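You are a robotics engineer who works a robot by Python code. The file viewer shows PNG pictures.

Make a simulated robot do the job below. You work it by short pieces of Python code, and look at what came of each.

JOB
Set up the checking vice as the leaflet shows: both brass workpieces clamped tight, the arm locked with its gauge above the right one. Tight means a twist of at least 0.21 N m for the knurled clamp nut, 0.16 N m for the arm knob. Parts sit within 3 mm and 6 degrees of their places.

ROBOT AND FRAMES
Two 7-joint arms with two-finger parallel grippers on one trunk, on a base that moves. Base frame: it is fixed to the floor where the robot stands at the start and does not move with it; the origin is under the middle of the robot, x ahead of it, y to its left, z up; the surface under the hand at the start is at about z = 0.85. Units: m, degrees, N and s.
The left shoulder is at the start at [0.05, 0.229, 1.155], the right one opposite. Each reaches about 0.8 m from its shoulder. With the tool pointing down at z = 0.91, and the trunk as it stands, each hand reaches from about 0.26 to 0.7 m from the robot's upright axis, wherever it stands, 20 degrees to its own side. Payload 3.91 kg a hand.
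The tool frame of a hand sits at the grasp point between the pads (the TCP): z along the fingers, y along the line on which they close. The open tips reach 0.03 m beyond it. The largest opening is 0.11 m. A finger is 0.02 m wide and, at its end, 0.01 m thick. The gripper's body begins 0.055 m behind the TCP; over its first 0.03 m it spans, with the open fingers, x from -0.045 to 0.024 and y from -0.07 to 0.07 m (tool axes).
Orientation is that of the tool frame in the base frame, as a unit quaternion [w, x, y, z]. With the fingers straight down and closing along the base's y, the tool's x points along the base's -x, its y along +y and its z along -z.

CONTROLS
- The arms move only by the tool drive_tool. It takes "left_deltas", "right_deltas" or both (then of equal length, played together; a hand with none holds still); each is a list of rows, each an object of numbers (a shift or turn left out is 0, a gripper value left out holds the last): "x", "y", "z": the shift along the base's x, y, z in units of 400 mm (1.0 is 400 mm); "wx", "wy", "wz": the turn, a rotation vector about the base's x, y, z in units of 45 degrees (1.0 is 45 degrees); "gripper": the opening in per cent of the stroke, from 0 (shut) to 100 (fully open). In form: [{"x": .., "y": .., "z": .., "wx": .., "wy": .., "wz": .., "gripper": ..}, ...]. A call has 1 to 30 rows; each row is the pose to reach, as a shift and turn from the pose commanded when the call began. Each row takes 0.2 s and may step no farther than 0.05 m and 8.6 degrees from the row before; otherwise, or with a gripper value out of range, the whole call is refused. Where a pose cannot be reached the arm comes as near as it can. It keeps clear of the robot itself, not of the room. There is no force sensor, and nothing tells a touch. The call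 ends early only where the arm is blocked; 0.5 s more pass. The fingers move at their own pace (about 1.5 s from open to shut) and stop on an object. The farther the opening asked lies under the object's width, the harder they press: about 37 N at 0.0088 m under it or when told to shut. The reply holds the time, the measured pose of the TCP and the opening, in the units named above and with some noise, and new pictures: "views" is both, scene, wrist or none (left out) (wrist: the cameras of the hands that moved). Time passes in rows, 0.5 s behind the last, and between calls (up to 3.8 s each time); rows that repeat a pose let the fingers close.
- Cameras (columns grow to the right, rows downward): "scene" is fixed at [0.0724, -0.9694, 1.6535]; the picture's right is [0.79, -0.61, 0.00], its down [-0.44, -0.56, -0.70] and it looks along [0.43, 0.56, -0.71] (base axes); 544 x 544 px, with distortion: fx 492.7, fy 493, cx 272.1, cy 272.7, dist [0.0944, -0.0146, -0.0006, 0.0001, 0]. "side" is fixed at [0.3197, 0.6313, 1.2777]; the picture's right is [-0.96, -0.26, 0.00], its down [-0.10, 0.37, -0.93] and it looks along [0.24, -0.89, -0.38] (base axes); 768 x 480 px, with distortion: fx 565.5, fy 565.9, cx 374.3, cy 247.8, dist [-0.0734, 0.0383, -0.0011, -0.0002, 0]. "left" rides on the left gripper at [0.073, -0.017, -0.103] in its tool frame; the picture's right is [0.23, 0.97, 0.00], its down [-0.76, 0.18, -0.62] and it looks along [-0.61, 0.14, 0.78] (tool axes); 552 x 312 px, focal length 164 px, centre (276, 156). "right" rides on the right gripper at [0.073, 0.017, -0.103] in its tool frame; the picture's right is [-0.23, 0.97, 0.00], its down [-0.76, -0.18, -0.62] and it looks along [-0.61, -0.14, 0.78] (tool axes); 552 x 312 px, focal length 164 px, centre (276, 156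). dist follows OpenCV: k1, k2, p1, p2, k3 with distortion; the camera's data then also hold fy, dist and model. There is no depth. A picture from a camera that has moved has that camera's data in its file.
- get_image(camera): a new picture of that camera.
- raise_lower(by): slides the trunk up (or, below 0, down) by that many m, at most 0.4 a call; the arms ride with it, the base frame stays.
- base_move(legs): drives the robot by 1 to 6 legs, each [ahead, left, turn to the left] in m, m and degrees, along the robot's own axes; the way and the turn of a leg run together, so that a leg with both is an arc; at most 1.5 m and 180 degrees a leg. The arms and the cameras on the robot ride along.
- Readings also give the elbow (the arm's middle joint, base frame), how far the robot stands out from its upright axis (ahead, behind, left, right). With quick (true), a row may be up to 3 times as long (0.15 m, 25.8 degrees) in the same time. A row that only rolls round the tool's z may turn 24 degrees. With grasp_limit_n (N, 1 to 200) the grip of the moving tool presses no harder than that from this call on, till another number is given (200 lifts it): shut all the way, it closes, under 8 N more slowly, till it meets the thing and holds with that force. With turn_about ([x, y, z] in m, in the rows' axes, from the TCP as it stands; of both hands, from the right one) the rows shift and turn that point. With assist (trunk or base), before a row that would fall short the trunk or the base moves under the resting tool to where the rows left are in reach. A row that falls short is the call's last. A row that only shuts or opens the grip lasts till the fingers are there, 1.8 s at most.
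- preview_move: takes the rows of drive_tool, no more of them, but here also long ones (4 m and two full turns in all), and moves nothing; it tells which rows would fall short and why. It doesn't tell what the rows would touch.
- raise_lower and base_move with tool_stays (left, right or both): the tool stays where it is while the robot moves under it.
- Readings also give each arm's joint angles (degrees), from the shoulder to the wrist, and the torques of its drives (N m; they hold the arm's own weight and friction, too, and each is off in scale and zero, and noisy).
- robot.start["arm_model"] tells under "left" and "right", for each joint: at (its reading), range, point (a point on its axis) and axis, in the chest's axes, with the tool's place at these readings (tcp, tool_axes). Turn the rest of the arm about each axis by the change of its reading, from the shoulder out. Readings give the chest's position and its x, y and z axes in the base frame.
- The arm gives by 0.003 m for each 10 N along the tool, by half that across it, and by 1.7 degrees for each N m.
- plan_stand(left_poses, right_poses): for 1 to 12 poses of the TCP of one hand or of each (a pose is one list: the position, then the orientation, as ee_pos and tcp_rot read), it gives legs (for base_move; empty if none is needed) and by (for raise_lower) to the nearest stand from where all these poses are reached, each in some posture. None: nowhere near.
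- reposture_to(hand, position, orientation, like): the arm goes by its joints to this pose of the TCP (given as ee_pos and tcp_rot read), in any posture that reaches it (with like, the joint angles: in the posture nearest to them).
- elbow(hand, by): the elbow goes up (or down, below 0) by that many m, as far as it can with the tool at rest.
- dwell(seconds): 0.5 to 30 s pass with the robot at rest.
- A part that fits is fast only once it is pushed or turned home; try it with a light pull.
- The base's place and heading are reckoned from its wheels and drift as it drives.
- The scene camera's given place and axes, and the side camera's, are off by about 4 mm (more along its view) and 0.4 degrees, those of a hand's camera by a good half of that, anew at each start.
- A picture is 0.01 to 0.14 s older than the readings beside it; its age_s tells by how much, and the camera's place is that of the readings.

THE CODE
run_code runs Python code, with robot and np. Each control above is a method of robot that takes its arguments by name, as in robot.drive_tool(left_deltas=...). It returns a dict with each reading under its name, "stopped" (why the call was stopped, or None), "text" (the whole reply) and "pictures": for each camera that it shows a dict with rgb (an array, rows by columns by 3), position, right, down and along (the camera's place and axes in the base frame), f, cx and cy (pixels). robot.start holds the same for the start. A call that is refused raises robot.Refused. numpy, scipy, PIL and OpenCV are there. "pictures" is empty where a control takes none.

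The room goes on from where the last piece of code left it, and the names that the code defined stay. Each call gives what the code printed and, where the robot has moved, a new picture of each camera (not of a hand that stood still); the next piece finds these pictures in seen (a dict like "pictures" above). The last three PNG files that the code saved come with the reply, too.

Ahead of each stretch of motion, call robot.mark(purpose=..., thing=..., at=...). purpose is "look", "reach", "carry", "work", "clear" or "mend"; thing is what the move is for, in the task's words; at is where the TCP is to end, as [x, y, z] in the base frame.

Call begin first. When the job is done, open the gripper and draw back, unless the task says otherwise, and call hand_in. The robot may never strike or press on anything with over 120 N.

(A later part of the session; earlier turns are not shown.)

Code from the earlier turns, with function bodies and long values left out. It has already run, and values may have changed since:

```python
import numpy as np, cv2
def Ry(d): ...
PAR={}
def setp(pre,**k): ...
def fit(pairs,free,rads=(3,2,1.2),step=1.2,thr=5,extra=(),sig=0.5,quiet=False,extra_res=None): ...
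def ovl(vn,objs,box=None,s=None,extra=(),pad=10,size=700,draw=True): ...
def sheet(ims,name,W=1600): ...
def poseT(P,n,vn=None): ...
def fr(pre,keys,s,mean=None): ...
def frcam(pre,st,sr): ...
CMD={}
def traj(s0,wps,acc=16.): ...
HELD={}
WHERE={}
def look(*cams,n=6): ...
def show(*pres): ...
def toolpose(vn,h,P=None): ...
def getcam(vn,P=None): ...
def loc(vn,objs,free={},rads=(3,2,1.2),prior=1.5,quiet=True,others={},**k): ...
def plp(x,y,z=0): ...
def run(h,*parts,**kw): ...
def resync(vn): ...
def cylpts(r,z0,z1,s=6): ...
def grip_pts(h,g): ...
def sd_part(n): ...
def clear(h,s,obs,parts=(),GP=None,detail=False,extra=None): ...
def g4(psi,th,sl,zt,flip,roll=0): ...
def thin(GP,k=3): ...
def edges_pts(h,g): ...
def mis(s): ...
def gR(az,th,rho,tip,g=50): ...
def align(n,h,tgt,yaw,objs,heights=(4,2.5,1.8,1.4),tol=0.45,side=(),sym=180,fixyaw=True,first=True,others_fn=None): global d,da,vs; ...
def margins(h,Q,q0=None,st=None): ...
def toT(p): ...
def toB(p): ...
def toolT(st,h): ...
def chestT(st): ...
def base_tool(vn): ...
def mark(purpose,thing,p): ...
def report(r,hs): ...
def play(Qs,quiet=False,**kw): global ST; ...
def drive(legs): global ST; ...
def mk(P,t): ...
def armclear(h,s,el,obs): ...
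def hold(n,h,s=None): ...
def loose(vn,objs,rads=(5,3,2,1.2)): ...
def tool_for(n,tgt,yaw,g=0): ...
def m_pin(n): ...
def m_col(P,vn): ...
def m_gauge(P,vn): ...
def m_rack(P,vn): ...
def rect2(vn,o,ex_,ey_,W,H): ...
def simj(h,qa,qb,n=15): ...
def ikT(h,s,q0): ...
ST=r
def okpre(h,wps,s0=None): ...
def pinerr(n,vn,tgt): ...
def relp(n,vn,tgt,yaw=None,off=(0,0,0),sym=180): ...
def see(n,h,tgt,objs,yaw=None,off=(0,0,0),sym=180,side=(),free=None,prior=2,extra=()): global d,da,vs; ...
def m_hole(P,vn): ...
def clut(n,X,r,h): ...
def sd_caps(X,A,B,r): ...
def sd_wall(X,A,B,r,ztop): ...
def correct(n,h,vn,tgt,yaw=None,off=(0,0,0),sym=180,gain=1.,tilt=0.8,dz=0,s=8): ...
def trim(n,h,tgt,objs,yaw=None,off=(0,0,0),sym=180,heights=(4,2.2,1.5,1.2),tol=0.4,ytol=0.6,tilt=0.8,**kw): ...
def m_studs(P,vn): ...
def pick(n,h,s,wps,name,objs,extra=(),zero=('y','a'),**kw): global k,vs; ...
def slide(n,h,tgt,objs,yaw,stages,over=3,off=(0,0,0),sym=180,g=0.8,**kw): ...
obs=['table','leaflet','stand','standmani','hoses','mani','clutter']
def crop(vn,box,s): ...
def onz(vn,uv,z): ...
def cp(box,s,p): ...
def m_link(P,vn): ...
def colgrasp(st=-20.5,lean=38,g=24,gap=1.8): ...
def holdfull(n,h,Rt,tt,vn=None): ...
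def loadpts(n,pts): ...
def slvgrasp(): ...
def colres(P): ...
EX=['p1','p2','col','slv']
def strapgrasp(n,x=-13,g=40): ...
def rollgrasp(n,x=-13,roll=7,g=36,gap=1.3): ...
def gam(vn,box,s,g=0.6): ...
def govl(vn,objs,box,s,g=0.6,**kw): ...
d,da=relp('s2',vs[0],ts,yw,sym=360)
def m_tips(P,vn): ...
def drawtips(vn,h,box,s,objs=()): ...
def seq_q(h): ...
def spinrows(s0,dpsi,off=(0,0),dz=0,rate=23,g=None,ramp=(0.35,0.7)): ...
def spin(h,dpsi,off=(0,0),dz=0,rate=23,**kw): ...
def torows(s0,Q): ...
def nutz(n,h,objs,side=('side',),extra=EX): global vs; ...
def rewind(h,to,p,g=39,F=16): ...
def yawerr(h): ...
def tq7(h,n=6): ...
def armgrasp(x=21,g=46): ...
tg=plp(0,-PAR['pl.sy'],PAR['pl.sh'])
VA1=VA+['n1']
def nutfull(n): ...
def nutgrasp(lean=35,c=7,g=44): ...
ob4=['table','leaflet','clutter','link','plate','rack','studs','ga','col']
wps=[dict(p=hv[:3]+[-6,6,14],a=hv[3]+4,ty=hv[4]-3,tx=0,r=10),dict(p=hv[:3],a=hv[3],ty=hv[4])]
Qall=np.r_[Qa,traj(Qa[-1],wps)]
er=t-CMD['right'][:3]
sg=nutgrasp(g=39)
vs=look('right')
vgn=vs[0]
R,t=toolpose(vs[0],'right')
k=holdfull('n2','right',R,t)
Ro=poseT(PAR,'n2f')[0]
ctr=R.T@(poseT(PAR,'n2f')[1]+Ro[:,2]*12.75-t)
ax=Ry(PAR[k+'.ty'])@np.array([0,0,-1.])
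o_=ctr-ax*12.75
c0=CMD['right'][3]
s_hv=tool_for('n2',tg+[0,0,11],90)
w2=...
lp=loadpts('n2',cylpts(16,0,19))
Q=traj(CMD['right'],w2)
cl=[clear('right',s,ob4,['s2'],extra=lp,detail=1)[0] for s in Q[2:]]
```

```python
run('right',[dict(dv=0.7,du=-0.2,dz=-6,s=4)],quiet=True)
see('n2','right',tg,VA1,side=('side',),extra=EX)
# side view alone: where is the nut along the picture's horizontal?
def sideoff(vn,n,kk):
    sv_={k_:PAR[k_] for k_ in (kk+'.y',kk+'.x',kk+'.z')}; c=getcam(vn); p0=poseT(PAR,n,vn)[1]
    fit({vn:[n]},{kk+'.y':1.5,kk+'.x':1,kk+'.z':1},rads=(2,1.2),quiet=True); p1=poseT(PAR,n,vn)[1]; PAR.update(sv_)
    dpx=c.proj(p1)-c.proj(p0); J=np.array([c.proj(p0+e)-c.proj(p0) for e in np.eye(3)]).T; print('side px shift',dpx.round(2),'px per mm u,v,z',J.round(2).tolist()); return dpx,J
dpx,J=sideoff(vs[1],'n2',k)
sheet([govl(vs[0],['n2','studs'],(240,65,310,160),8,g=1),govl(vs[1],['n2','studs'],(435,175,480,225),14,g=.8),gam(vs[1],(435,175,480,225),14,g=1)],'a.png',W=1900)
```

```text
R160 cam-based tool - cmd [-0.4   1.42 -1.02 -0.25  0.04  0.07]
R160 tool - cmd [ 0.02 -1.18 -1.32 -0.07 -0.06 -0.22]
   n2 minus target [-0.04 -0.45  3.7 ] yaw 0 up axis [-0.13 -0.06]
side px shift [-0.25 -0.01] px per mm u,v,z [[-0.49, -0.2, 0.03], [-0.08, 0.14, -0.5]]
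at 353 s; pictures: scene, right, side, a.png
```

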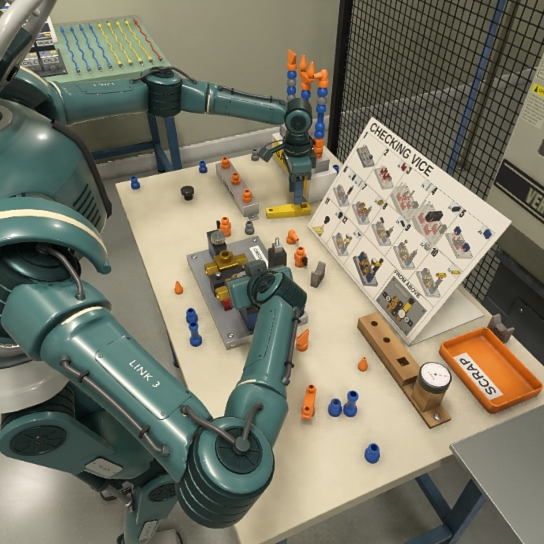

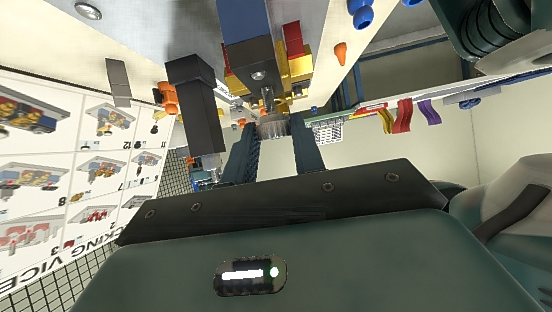

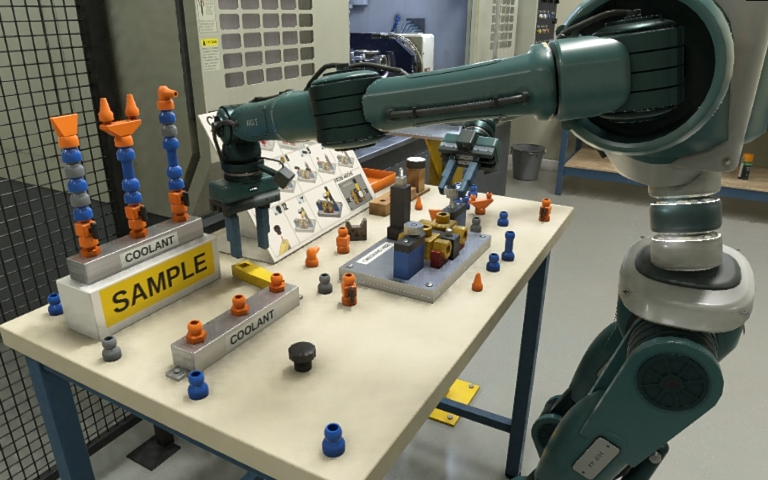

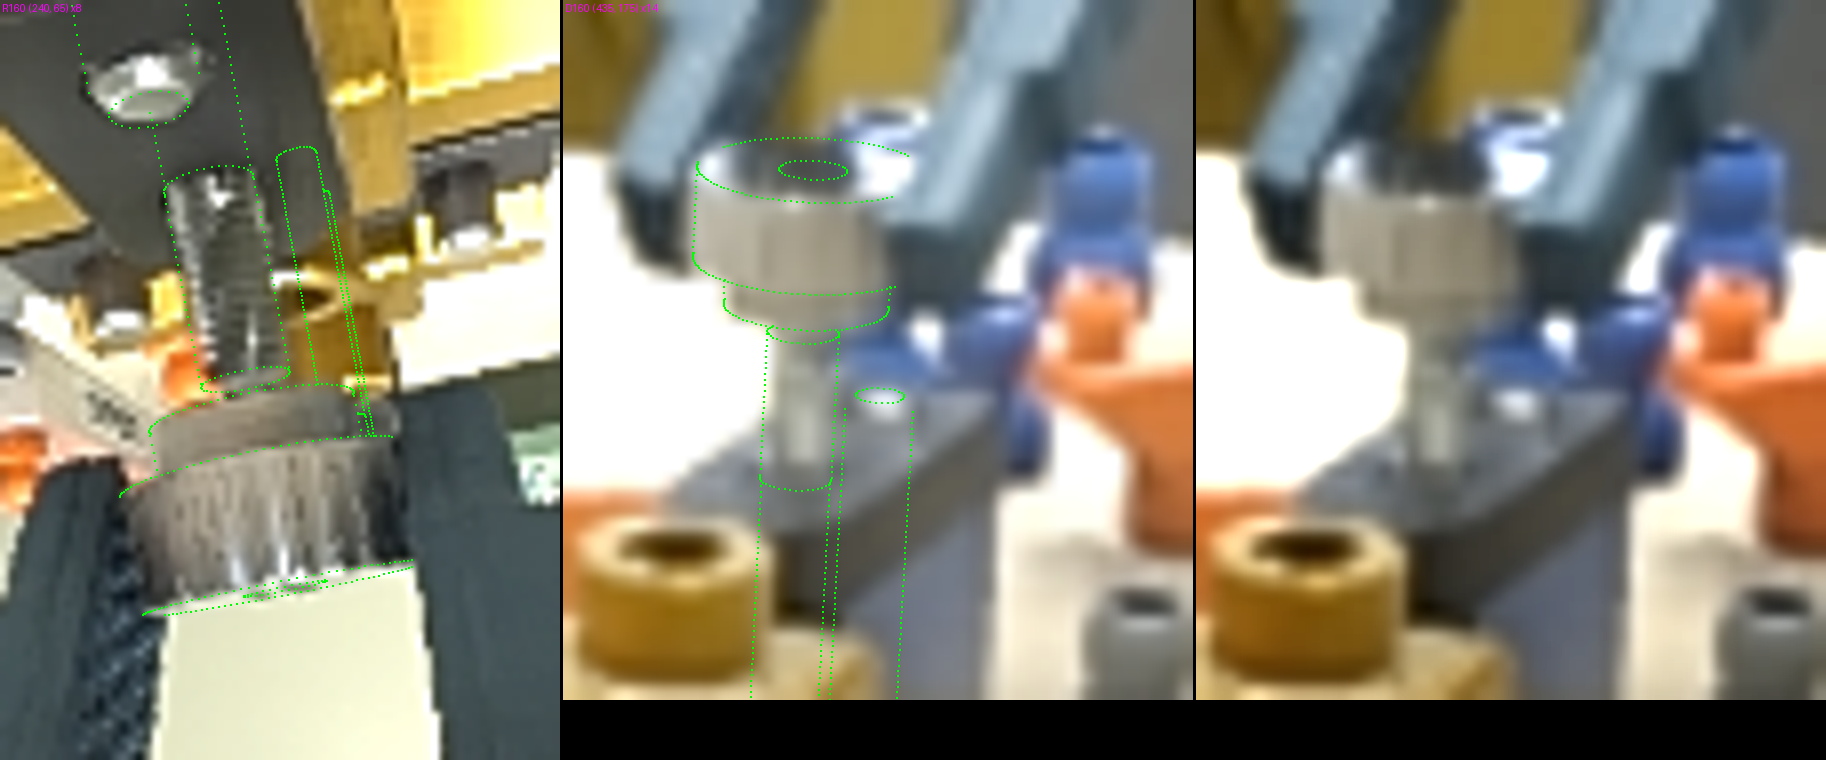

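```python
run('right',[dict(dz=-d[2]-4,s=3)],quiet=True)
see('n2','right',tg,VA1,side=('side',),prior=3,extra=EX); print(ST['right_joint torques'])
if d[2]<-2.6:
    run('right',[dict(dz=-12.3-d[2],s=4)])
    see('n2','right',tg,VA1,side=('side',),prior=3,extra=EX)
sheet([govl(vs[0],['n2','studs'],(240,65,310,160),8,g=1),govl(vs[1],['n2','studs'],(435,175,480,225),12,g=.8)],'a.png',W=1900)
```

```text
R161 cam-based tool - cmd [ 0.65  0.99 -1.45 -0.46  0.11  0.29]
R161 tool - cmd [ 0.11 -1.85 -1.72 -0.14 -0.03 -0.06]
   n2 minus target [-0.02 -1.13 -4.41] yaw 0 up axis [-0.04 -0.03]
[9.55, 2.55, 6.32, 2.58, 0.51, 0.58, 0.01]
right cmd [ 530.9 -299.2  969.7   90.   -55.1    0.     0. ] err [ 1.   0.3  0.  -0.3 -0.   0.1] grip 28.8 q [55.8, 61.3, -80.0, 117.8, 111.0, -38.4, -57.8] tq [9.59, 1.94, 6.7, 2.44, 0.54, 0.85, -0.02] elbow [ 358. -694. 1138.]
t 355.2 chest [ 165. -203. 1229.] stopped None {"right joints allow a turn about the tool's z of": [270.0, -120.0]}
R162 cam-based tool - cmd [ 0.12  0.12  0.32 -0.25  0.05  0.11]
R162 tool - cmd [ 0.13 -1.95 -0.95 -0.06  0.07 -0.04]
   n2 minus target [ -0.03  -1.28 -11.56] yaw 0 up axis [-0.02  0.07]
at 355 s; pictures: scene, right, side, a.png
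```

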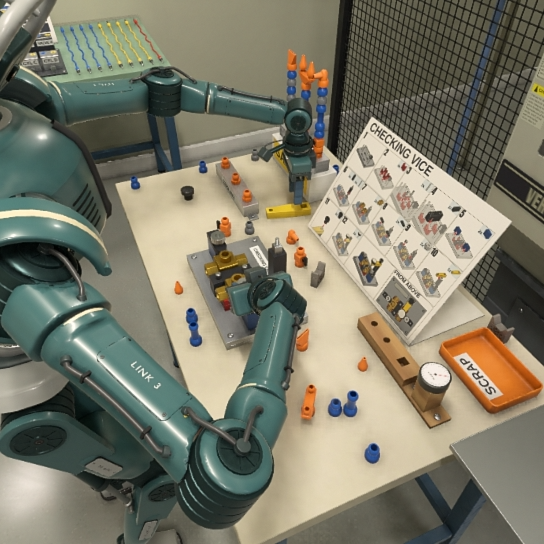

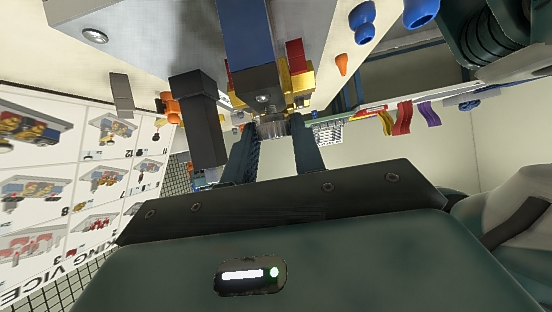

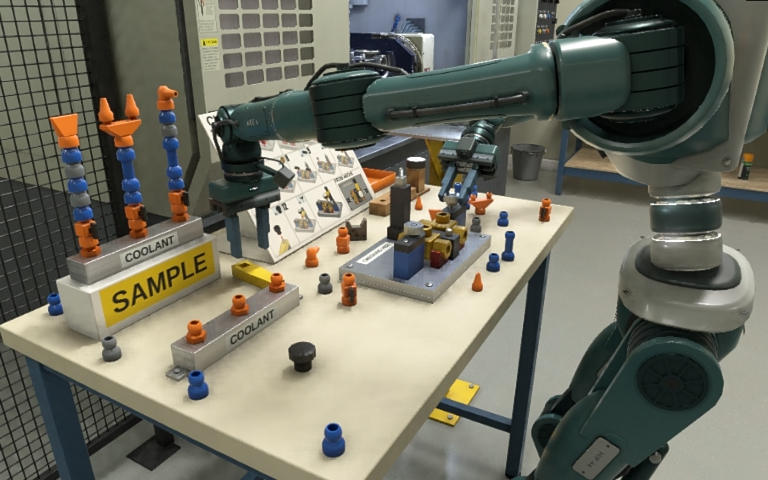

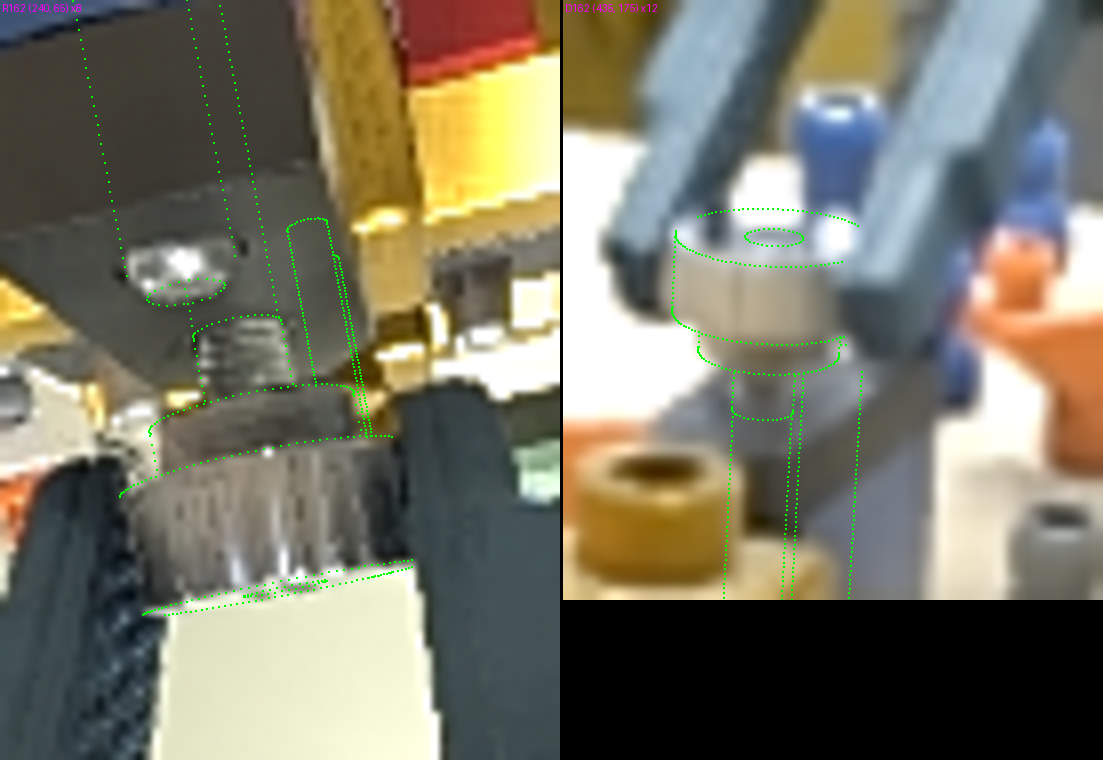

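```python
HELD.pop('n2'); sp2=plp(0,-PAR['pl.sy'],0)
setp('n2p',u=sp2[0],v=sp2[1],z=22.72+69.3,a=0); WHERE['n2']='n2p'
pc=np.array([sp2[0],sp2[1]+0.3,980.3])
mark('mend','second knurled clamp nut',pc)
c=CMD['right'].copy(); c[6]=41
Q1=traj(c,[dict(p=pc,ty=-0.1,tx=-0.1,s=46)]); Q2=spinrows(Q1[-1],155,rate=23.5)
Q=np.r_[c[None],Q1,Q2]
print(len(Q),min(clear('right',s,['col','clutter'],['s2','w2']) for s in Q))
t_=robot.preview_move(right_deltas=torows(CMD['right'],Q))['text']; print(t_)
if t_.startswith('every row'):
    play({'right':Q})
    hz,o=nutz('n2','right',VA1)
    sheet([drawtips(vs[0],'right',(220,95,335,170),7,['n2']),govl(vs[1],['n2','studs'],(435,175,480,225),12,g=.8)],'a.png',W=1900)
```

```text
20 11.185963144952913
every row is in reach
right cmd [ 531.1 -281.1  980.3  245.    -0.1   -0.1   41. ] err [ 1.2  1.5 -0.9  0.4  0.   0.2] grip 40.8 q [88.2, 31.2, -101.0, 116.4, 83.2, -80.1, -159.0] tq [11.78, 0.18, 6.1, 0.75, -0.08, 0.04, 0.01] elbow [ 494. -574. 1224.]
t 359.9 chest [ 166. -201. 1237.] stopped None {"right joints allow a turn about the tool's z of": [330.0, -10.0]}
R163 cam-based tool - cmd [ 0.61  1.81 -0.98  0.28  0.19  0.21]
R163 tool - cmd [ 0.97  0.96  0.51  0.11 -0.19  0.47]
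   n2 bottom over plate 69.24  in tool [-1.36 -0.6  38.89]  tq7 0.01 grip 40.8
at 360 s; pictures: scene, right, side, a.png
```

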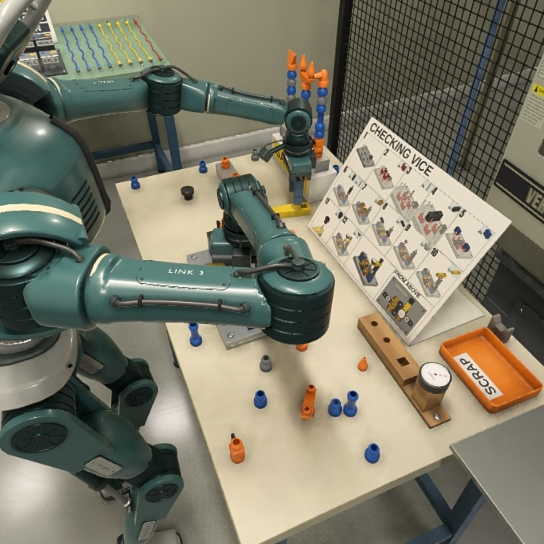

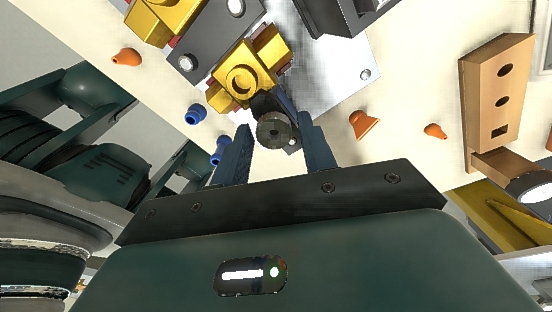

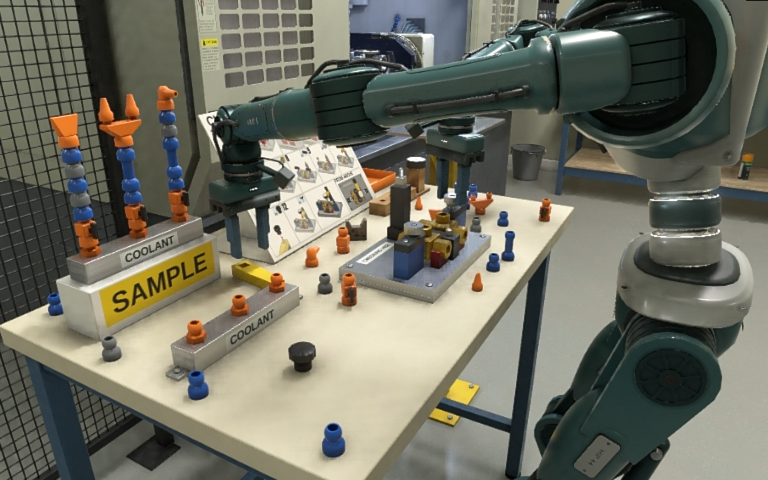

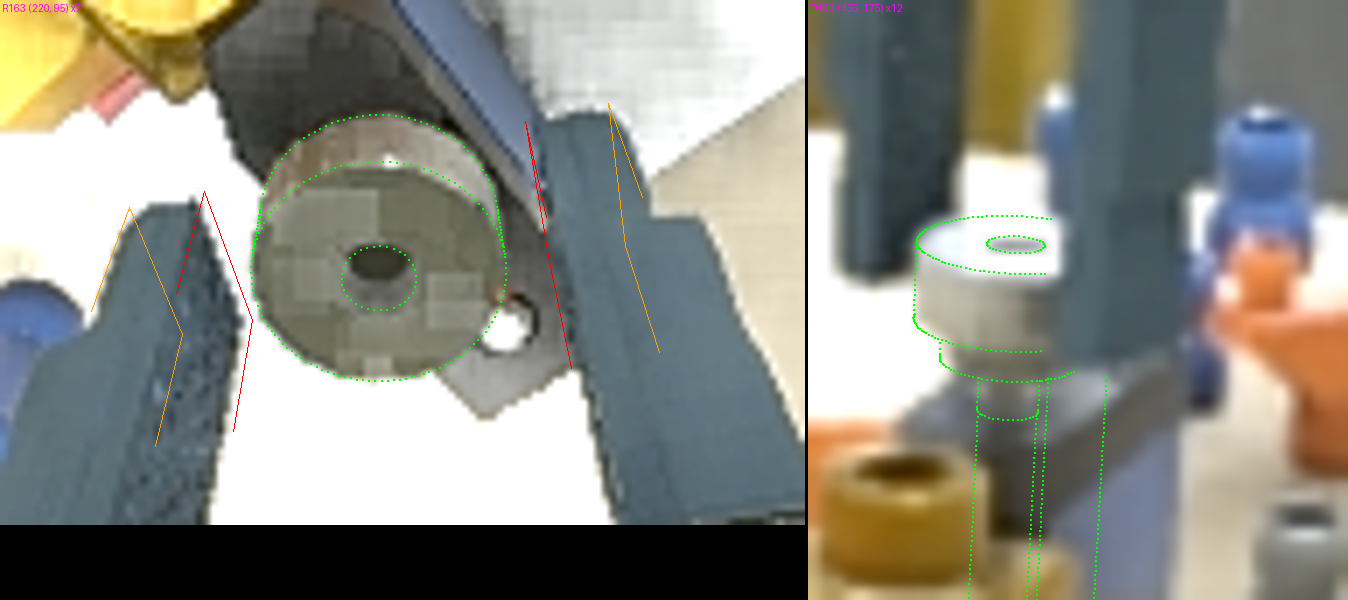

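```python
pc=CMD['right'][:3]+[-0.8,-1.0,-0.6]
mark('work','second knurled clamp nut',plp(0,-83,63+38))
run('right',dict(p=pc,g=0),dict(g=0),quiet=True,grasp_limit_n=25)
run('right',[dict(dz=-2.5,s=3)],quiet=True); print(ST['right_joint torques'],ST['right_grip_width'])
spin('right',-326,(0,0),-0.4,23.5); PAR['n2p.z']-=1.4
hz,o=nutz('n2','right',VA1)
sheet([drawtips(vs[0],'right',(220,95,335,170),7,['n2']),govl(vs[1],['n2','studs'],(435,175,480,225),12,g=.8)],'a.png',W=1900)
```

```text
[9.44, -0.41, 4.35, 0.2, -0.24, 0.3, -0.03] 0.0313
right cmd [ 530.3 -282.1  976.8  -81.    -0.1   -0.1    0. ] err [ 0.5  2.3  2.  -0.   0.   0. ] grip 31.3 q [71.4, 32.0, -82.7, 116.7, 74.7, -94.6, 164.5] tq [9.67, 1.27, 4.43, 1.09, 0.17, -0.34, 0.05] elbow [ 477. -578. 1150.]
t 365.4 chest [ 165. -202. 1235.] stopped None {"right joints allow a turn about the tool's z of": [10.0, -340.0]}
R164 cam-based tool - cmd [ 0.48  1.96  1.65 -0.04  0.16  0.18]
R164 tool - cmd [0.34 0.82 1.17 0.16 0.03 0.29]
   n2 bottom over plate 67.71  in tool [-0.15  0.31 37.59]  tq7 0.05 grip 31.3
at 365 s; pictures: scene, right, side, a.png
```

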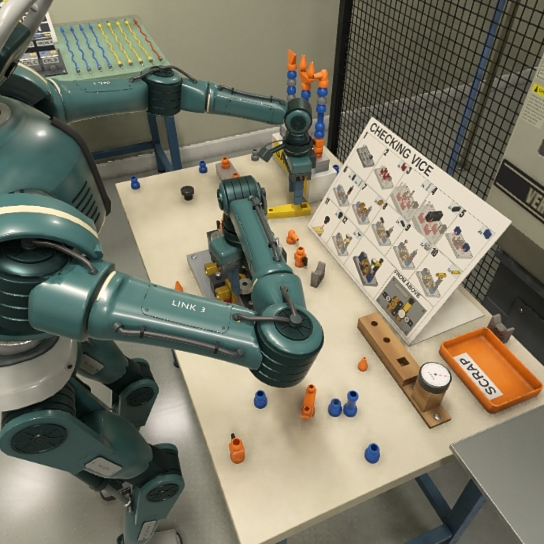

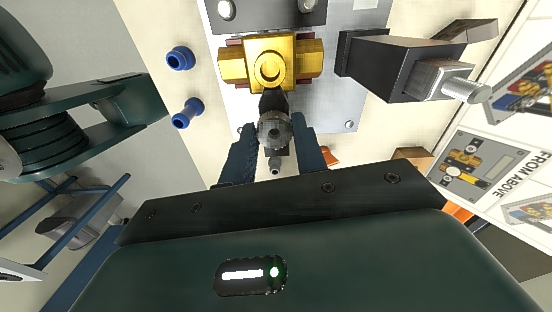

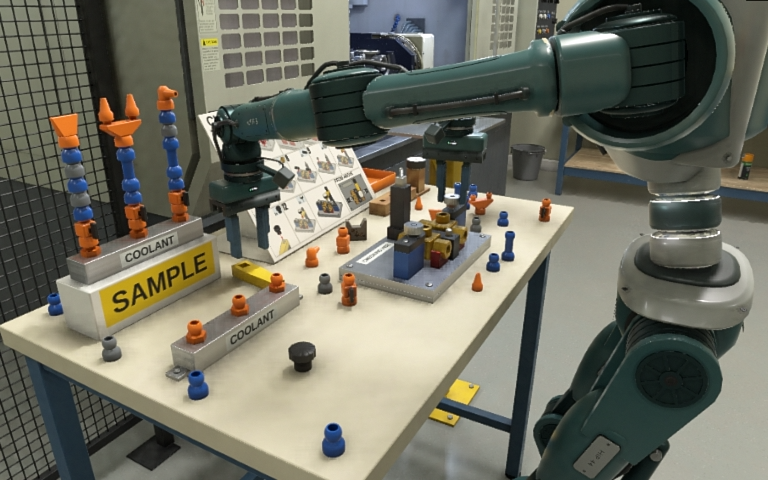

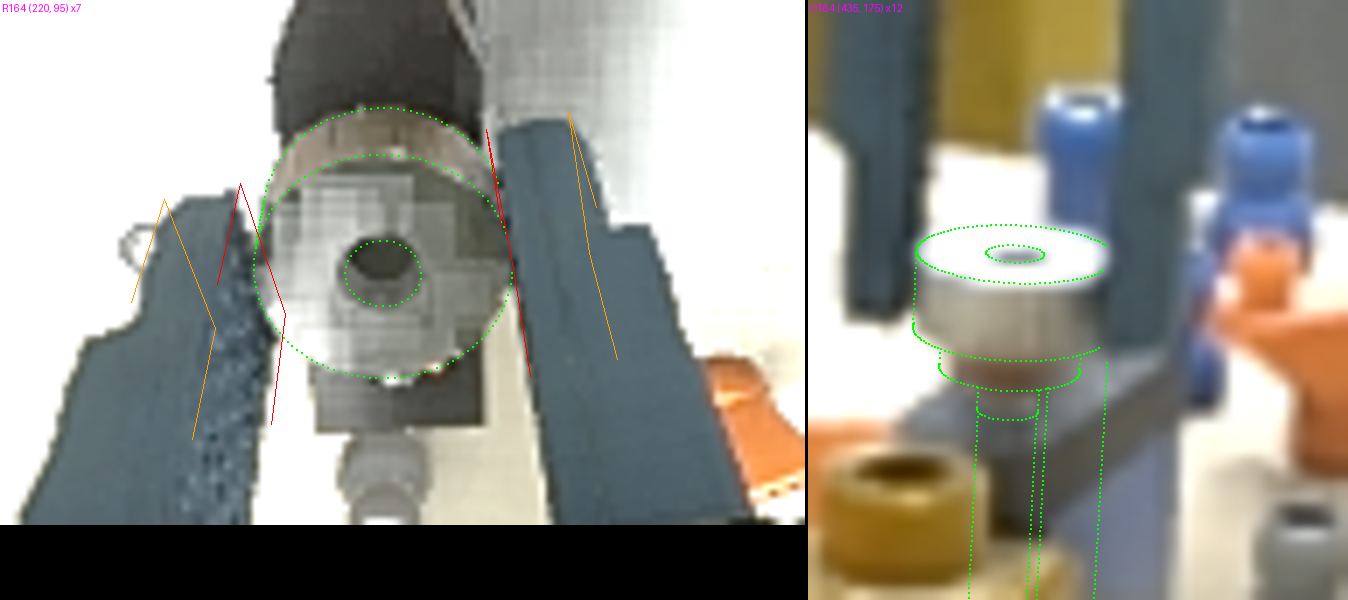

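```python
pc=np.array([530.5,-282.0,978.0])
for i in range(3):
    rewind('right',245,pc,g=40,F=16)
    spin('right',-326,(0,0),-1.45,23.5,quiet=True); PAR['n2p.z']-=1.45
    hz,o=nutz('n2','right',VA1); print(ST['right_joint torques'],round(yawerr('right'),2))
    if tq7('right')>0.14: break
    pc[2]=CMD['right'][2]+np.clip(38-o[2],-.5,.5)
sheet([drawtips(vs[0],'right',(220,95,335,170),7,['n2']),govl(vs[1],['n2','studs'],(435,175,480,225),12,g=.8)],'a.png',W=1900)
```

```text
R165 cam-based tool - cmd [ 0.7   2.3  -0.46 -0.33  0.01 -0.08]
R165 tool - cmd [ 0.31  0.78 -0.96 -0.39 -0.08  0.02]
   n2 bottom over plate 66.39  in tool [-0.06  0.31 36.52]  tq7 -0.07 grip 31.1
[13.3, 0.64, 7.25, 1.74, -0.05, 0.0, -0.07] -0.2
R166 cam-based tool - cmd [ 0.53  2.28  0.43 -0.2  -0.04  0.14]
R166 tool - cmd [ 0.25  0.69  0.41  0.13 -0.13  0.26]
   n2 bottom over plate 65.00  in tool [ 0.06  0.22 38.33]  tq7 0.02 grip 29.2
[10.19, 1.05, 5.39, 1.84, -0.1, -0.15, 0.02] -0.2
R167 cam-based tool - cmd [ 0.17  1.78  0.37 -0.15 -0.09  0.02]
R167 tool - cmd [ 0.21  1.   -0.25  0.29 -0.18  0.15]
   n2 bottom over plate 63.69  in tool [-0.23  0.28 37.2 ]  tq7 0.03 grip 30.7
[11.83, 0.93, 6.44, 0.94, -0.45, -0.25, 0.03] -0.2
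at 392 s; pictures: scene, right, side, a.png
```

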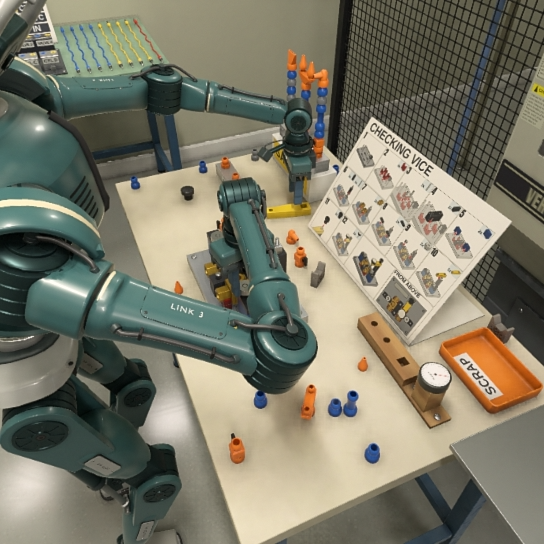

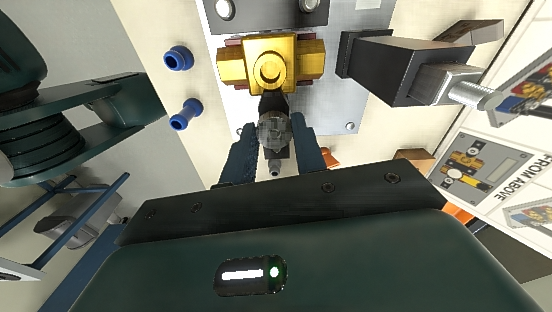

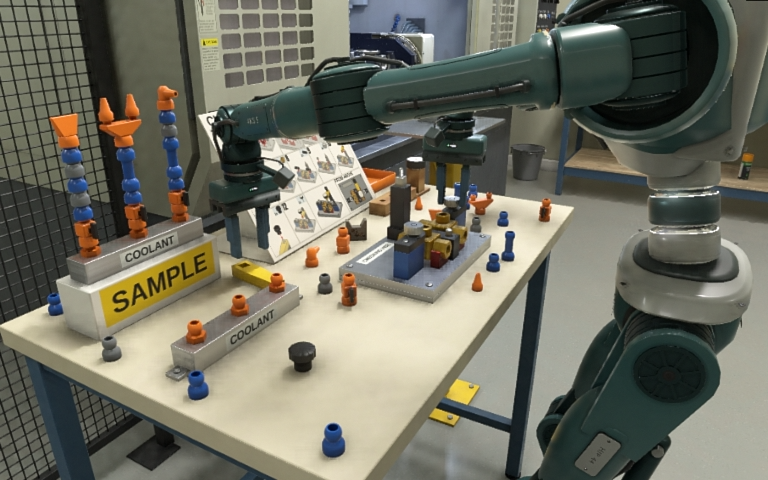

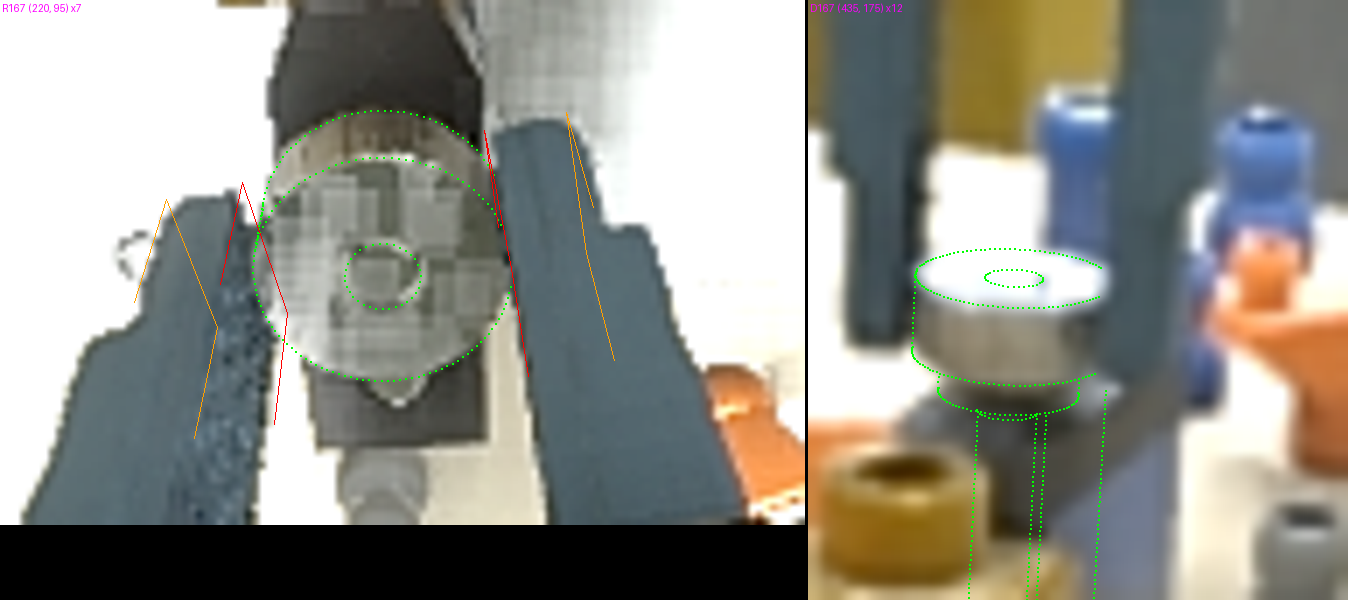

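```python
report(ST,['right'])
pc[2]=CMD['right'][2]+0.4
rewind('right',200,pc,g=40,F=16)
print('start',tq7('right'),round(yawerr('right'),2),ST['right_grip_width'])
for dps in (-110,-45,-45,-30):
    spin('right',dps,(0,0),dps/326*1.3,23.5,quiet=True)
    print(round(CMD['right'][3]),'tq7',tq7('right'),'yawerr',round(yawerr('right'),2),'grip',ST['right_grip_width'],ST['right_joint torques'])
    if tq7('right')>0.13: break
if tq7('right')>0.13:
    for i in range(3):
        spin('right',-12,(0,0),0,12,quiet=True,grasp_limit_n=200)
        print(round(CMD['right'][3]),'tq7',tq7('right'),'yawerr',round(yawerr('right'),2),'grip',ST['right_grip_width'],ST['right_joint torques'])
        if tq7('right')>0.38: break
PAR['n2p.z']-=0.5
hz,o=nutz('n2','right',VA1); report(ST,['right'])
sheet([drawtips(vs[0],'right',(220,95,335,170),7,['n2']),govl(vs[1],['n2','studs'],(435,175,480,225),12,g=.8)],'a.png',W=1900)
```

```text
right cmd [ 530.5 -282.   973.8  -81.    -0.1   -0.1    0. ] err [ 0.1  1.2  0.1 -0.2 -0.2 -0. ] grip 30.7 q [65.9, 31.1, -79.1, 115.9, 70.7, -97.3, 163.1] tq [11.83, 0.93, 6.44, 0.94, -0.45, -0.25, 0.03] elbow [ 472. -572. 1136.]
t 392.0 chest [ 165. -201. 1243.] stopped None {"right joints allow a turn about the tool's z of": [10.0, -340.0]}
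start -0.09 0.02 0.0315
90 tq7 0.02 yawerr -0.14 grip 0.0315 [11.85, 0.63, 6.55, 0.88, -0.07, -0.18, 0.02]
45 tq7 -0.06 yawerr -0.31 grip 0.03 [12.34, 1.57, 6.59, 0.15, -0.3, -0.02, -0.06]
0 tq7 0.03 yawerr 0.04 grip 0.0316 [11.76, 0.67, 6.18, 1.37, 0.01, -0.16, 0.03]
-30 tq7 0.23 yawerr 0.44 grip 0.0309 [12.0, 1.77, 6.6, 0.92, -0.38, -0.05, 0.23]
-42 tq7 0.41 yawerr 0.49 grip 0.0309 [11.46, 0.4, 6.5, 1.48, -0.11, -0.03, 0.41]
R168 cam-based tool - cmd [1.22 1.26 0.07 0.53 0.21 0.13]
R168 tool - cmd [ 0.63  0.8  -0.28  0.93 -0.12 -0.  ]
   n2 bottom over plate 62.58  in tool [ 0.08 -0.08 37.77]  tq7 0.41 grip 30.9
right cmd [ 530.5 -282.   973.3  -42.    -0.1   -0.1    0. ] err [ 1.8  0.7 -0.8  0.5  0.2  0.2] grip 30.9 q [69.0, 31.8, -82.4, 115.9, 72.4, -94.4, 124.1] tq [11.46, 0.4, 6.5, 1.48, -0.11, -0.03, 0.41] elbow [ 475. -576. 1146.]
t 403.0 chest [ 165. -201. 1242.] stopped None {"right joints allow a turn about the tool's z of": [50.0, -300.0]}
at 403 s; pictures: scene, right, side, a.png
```

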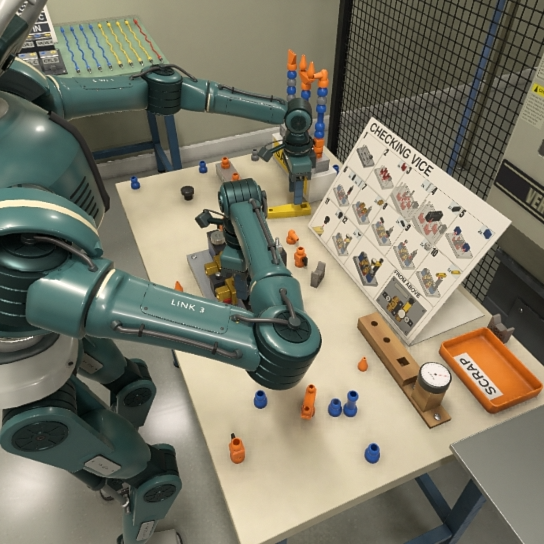

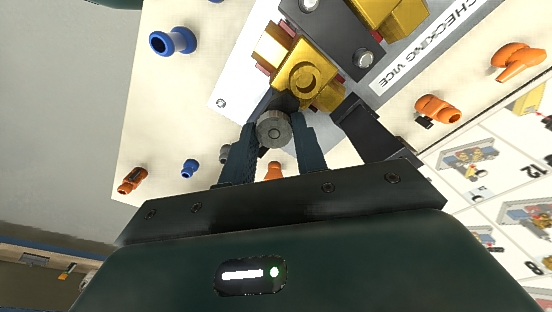

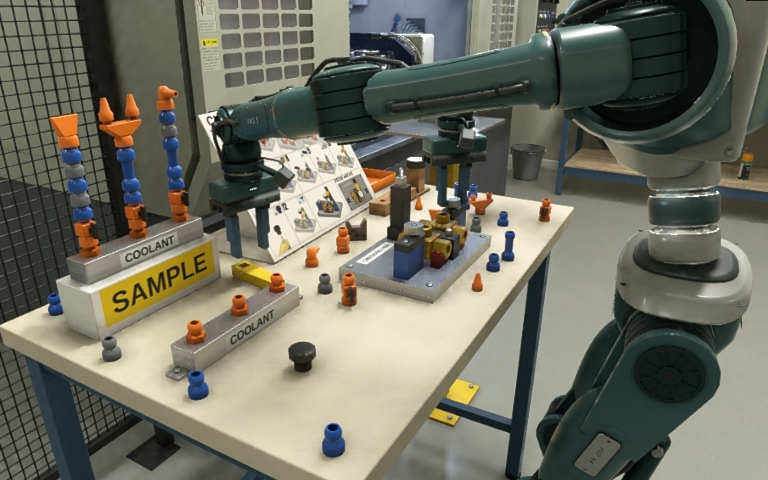

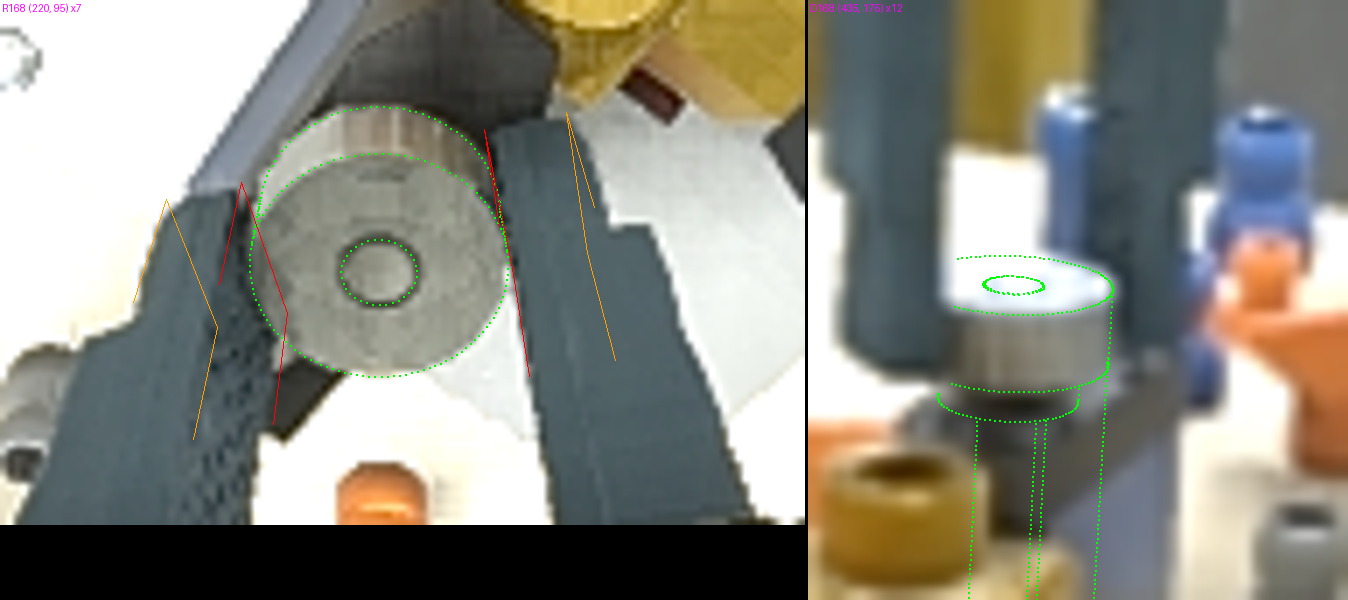

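```python
vl=look('left'); e=loc(vl[0],['arm','stand'],fr('arm','u v a',1),others={'S109':['arm'],'D141':['arm']}); show('arm')
ag=armgrasp(); print(ag,clear('left',ag,obs,detail=4))
wl=[dict(u=ag[0]-0.75*e[0],v=ag[1]-0.75*e[1],a=ag[3],z=ag[2]+18,s=16,vc=10),dict(z=ag[2]-0.3,s=9)]
c=CMD['right'].copy(); c[6]=42
lg=np.array([PAR['linkg.u']-1,PAR['linkg.v']+0.5,897,-26,0,0,30])
wr=[dict(z=1012,s=22,r=14),dict(u=570,v=-430,z=1005,a=-30,ty=0,tx=0,g=30,r=50),dict(u=lg[0]-4,v=lg[1]+6,z=965,a=lg[3],r=15),dict(u=lg[0],v=lg[1],z=945)]
Q=traj(c,wr); print(len(Q),[clear('right',s,['clutter','studs','col'],detail=1)[0] for s in Q[::2]]); print(clear('right',lg,['clutter','ga'],detail=3))
if okpre('left',wl) and okpre('right',wr):
    mark('clear','second knurled clamp nut',c[:3]+[0,0,40])
    run('right',dict(g=42),quiet=True)
    mark('reach','yellow arm',ag)
    Qr=traj(CMD['right'],wr); Ql=traj(CMD['left'],wl); Ql=np.r_[np.repeat(CMD['left'][None],len(Qr)-len(Ql),0),Ql]
    play({'left':Ql,'right':Qr})
    vs=look('left','right','side','scene')
    loc(vs[0],['arm','stand'],{})
    R,t=toolpose(vs[0],'left'); print(t-ag[:3])
    sheet([ovl(vs[0],['arm'],box=(220,0,350,180),s=4),drawtips(vs[2],'left',(215,225,300,300),7,['arm']),ovl(vs[1],['link'],box=(200,50,360,170),s=4),govl(vs[3],['n1','n2','s1','s2'],(195,220,275,330),6,g=.8)],'a.png')
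```

```text
L169 cam-based tool - cmd [-2.91  2.46  0.48  0.04  0.59  0.07]
L169 tool - cmd [-2.86  0.62  2.22 -0.01  0.79 -0.19]
arm: u=803.57 v=7.10 a=167.14
[783.0958  11.7716 881.9579 -12.8566   0.       0.      46.    ] [(('fing', 'table'), 2.0), (('body', 'stand'), 11.0), (('body', 'standmani'), 21.7), (('body', 'leaflet'), 22.7)]
11 [(('fing', 'studs'), 15.1), (('fing', 'studs'), 25.9), (('fing', 'studs'), 57.6), (('fing', 'clutter'), 66.1), (('fing', 'clutter'), 33.9), (('fing', 'clutter'), 12.7)]
[(('fing', 'clutter'), 11.5), (('body', 'clutter'), 39.0), (('cam', 'clutter'), 90.9)]
preview: every row is in reach | my margin 32 err 0.0 end q [ 72.  15. -87.  34.  81. -75.   7.]
preview: every row is in reach | my margin 24 err 0.0 end q [ 76.  66. -93. 103.  81. -77.  64.]
left cmd [785.2  11.3 881.7 -12.9  -0.6  -0.   46. ] err [-2.6  2.5 -0.1 -0.   0.6  0. ] grip 46.0 q [73.9, 15.1, -91.9, 34.1, 86.2, -73.8, 6.6] tq [17.74, 0.88, 2.79, -0.46, 0.31, 0.11, 0.07] elbow [ 511.   89. 1155.]
right cmd [ 597.2 -540.   945.   -26.     0.     0.    30. ] err [ 0.5  0.8  0.4 -0.1  0.3  0.1] grip 30.0 q [65.6, 65.9, -79.0, 103.1, 78.1, -81.0, 63.6] tq [9.93, 4.05, 6.33, 1.0, -0.05, 0.08, -0.04] elbow [ 353. -708. 1183.]
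t 406.2 chest [ 165. -201. 1242.] stopped None {"left joints allow a turn about the tool's z of": [180.0, -160.0], "right joints allow a turn about the tool's z of": [110.0, -230.0]}
L170 cam-based tool - cmd [-1.12  2.38 -0.1  -0.13  0.61  0.04]
R170 cam-based tool - cmd [ 0.5   1.51  0.28 -0.12  0.26  0.34]
L170 tool - cmd [-1.7   0.43  0.76 -0.14  0.72 -0.44]
[ 0.4472 -0.0404  0.4569]
at 406 s; pictures: scene, right, left, side, a.png
```

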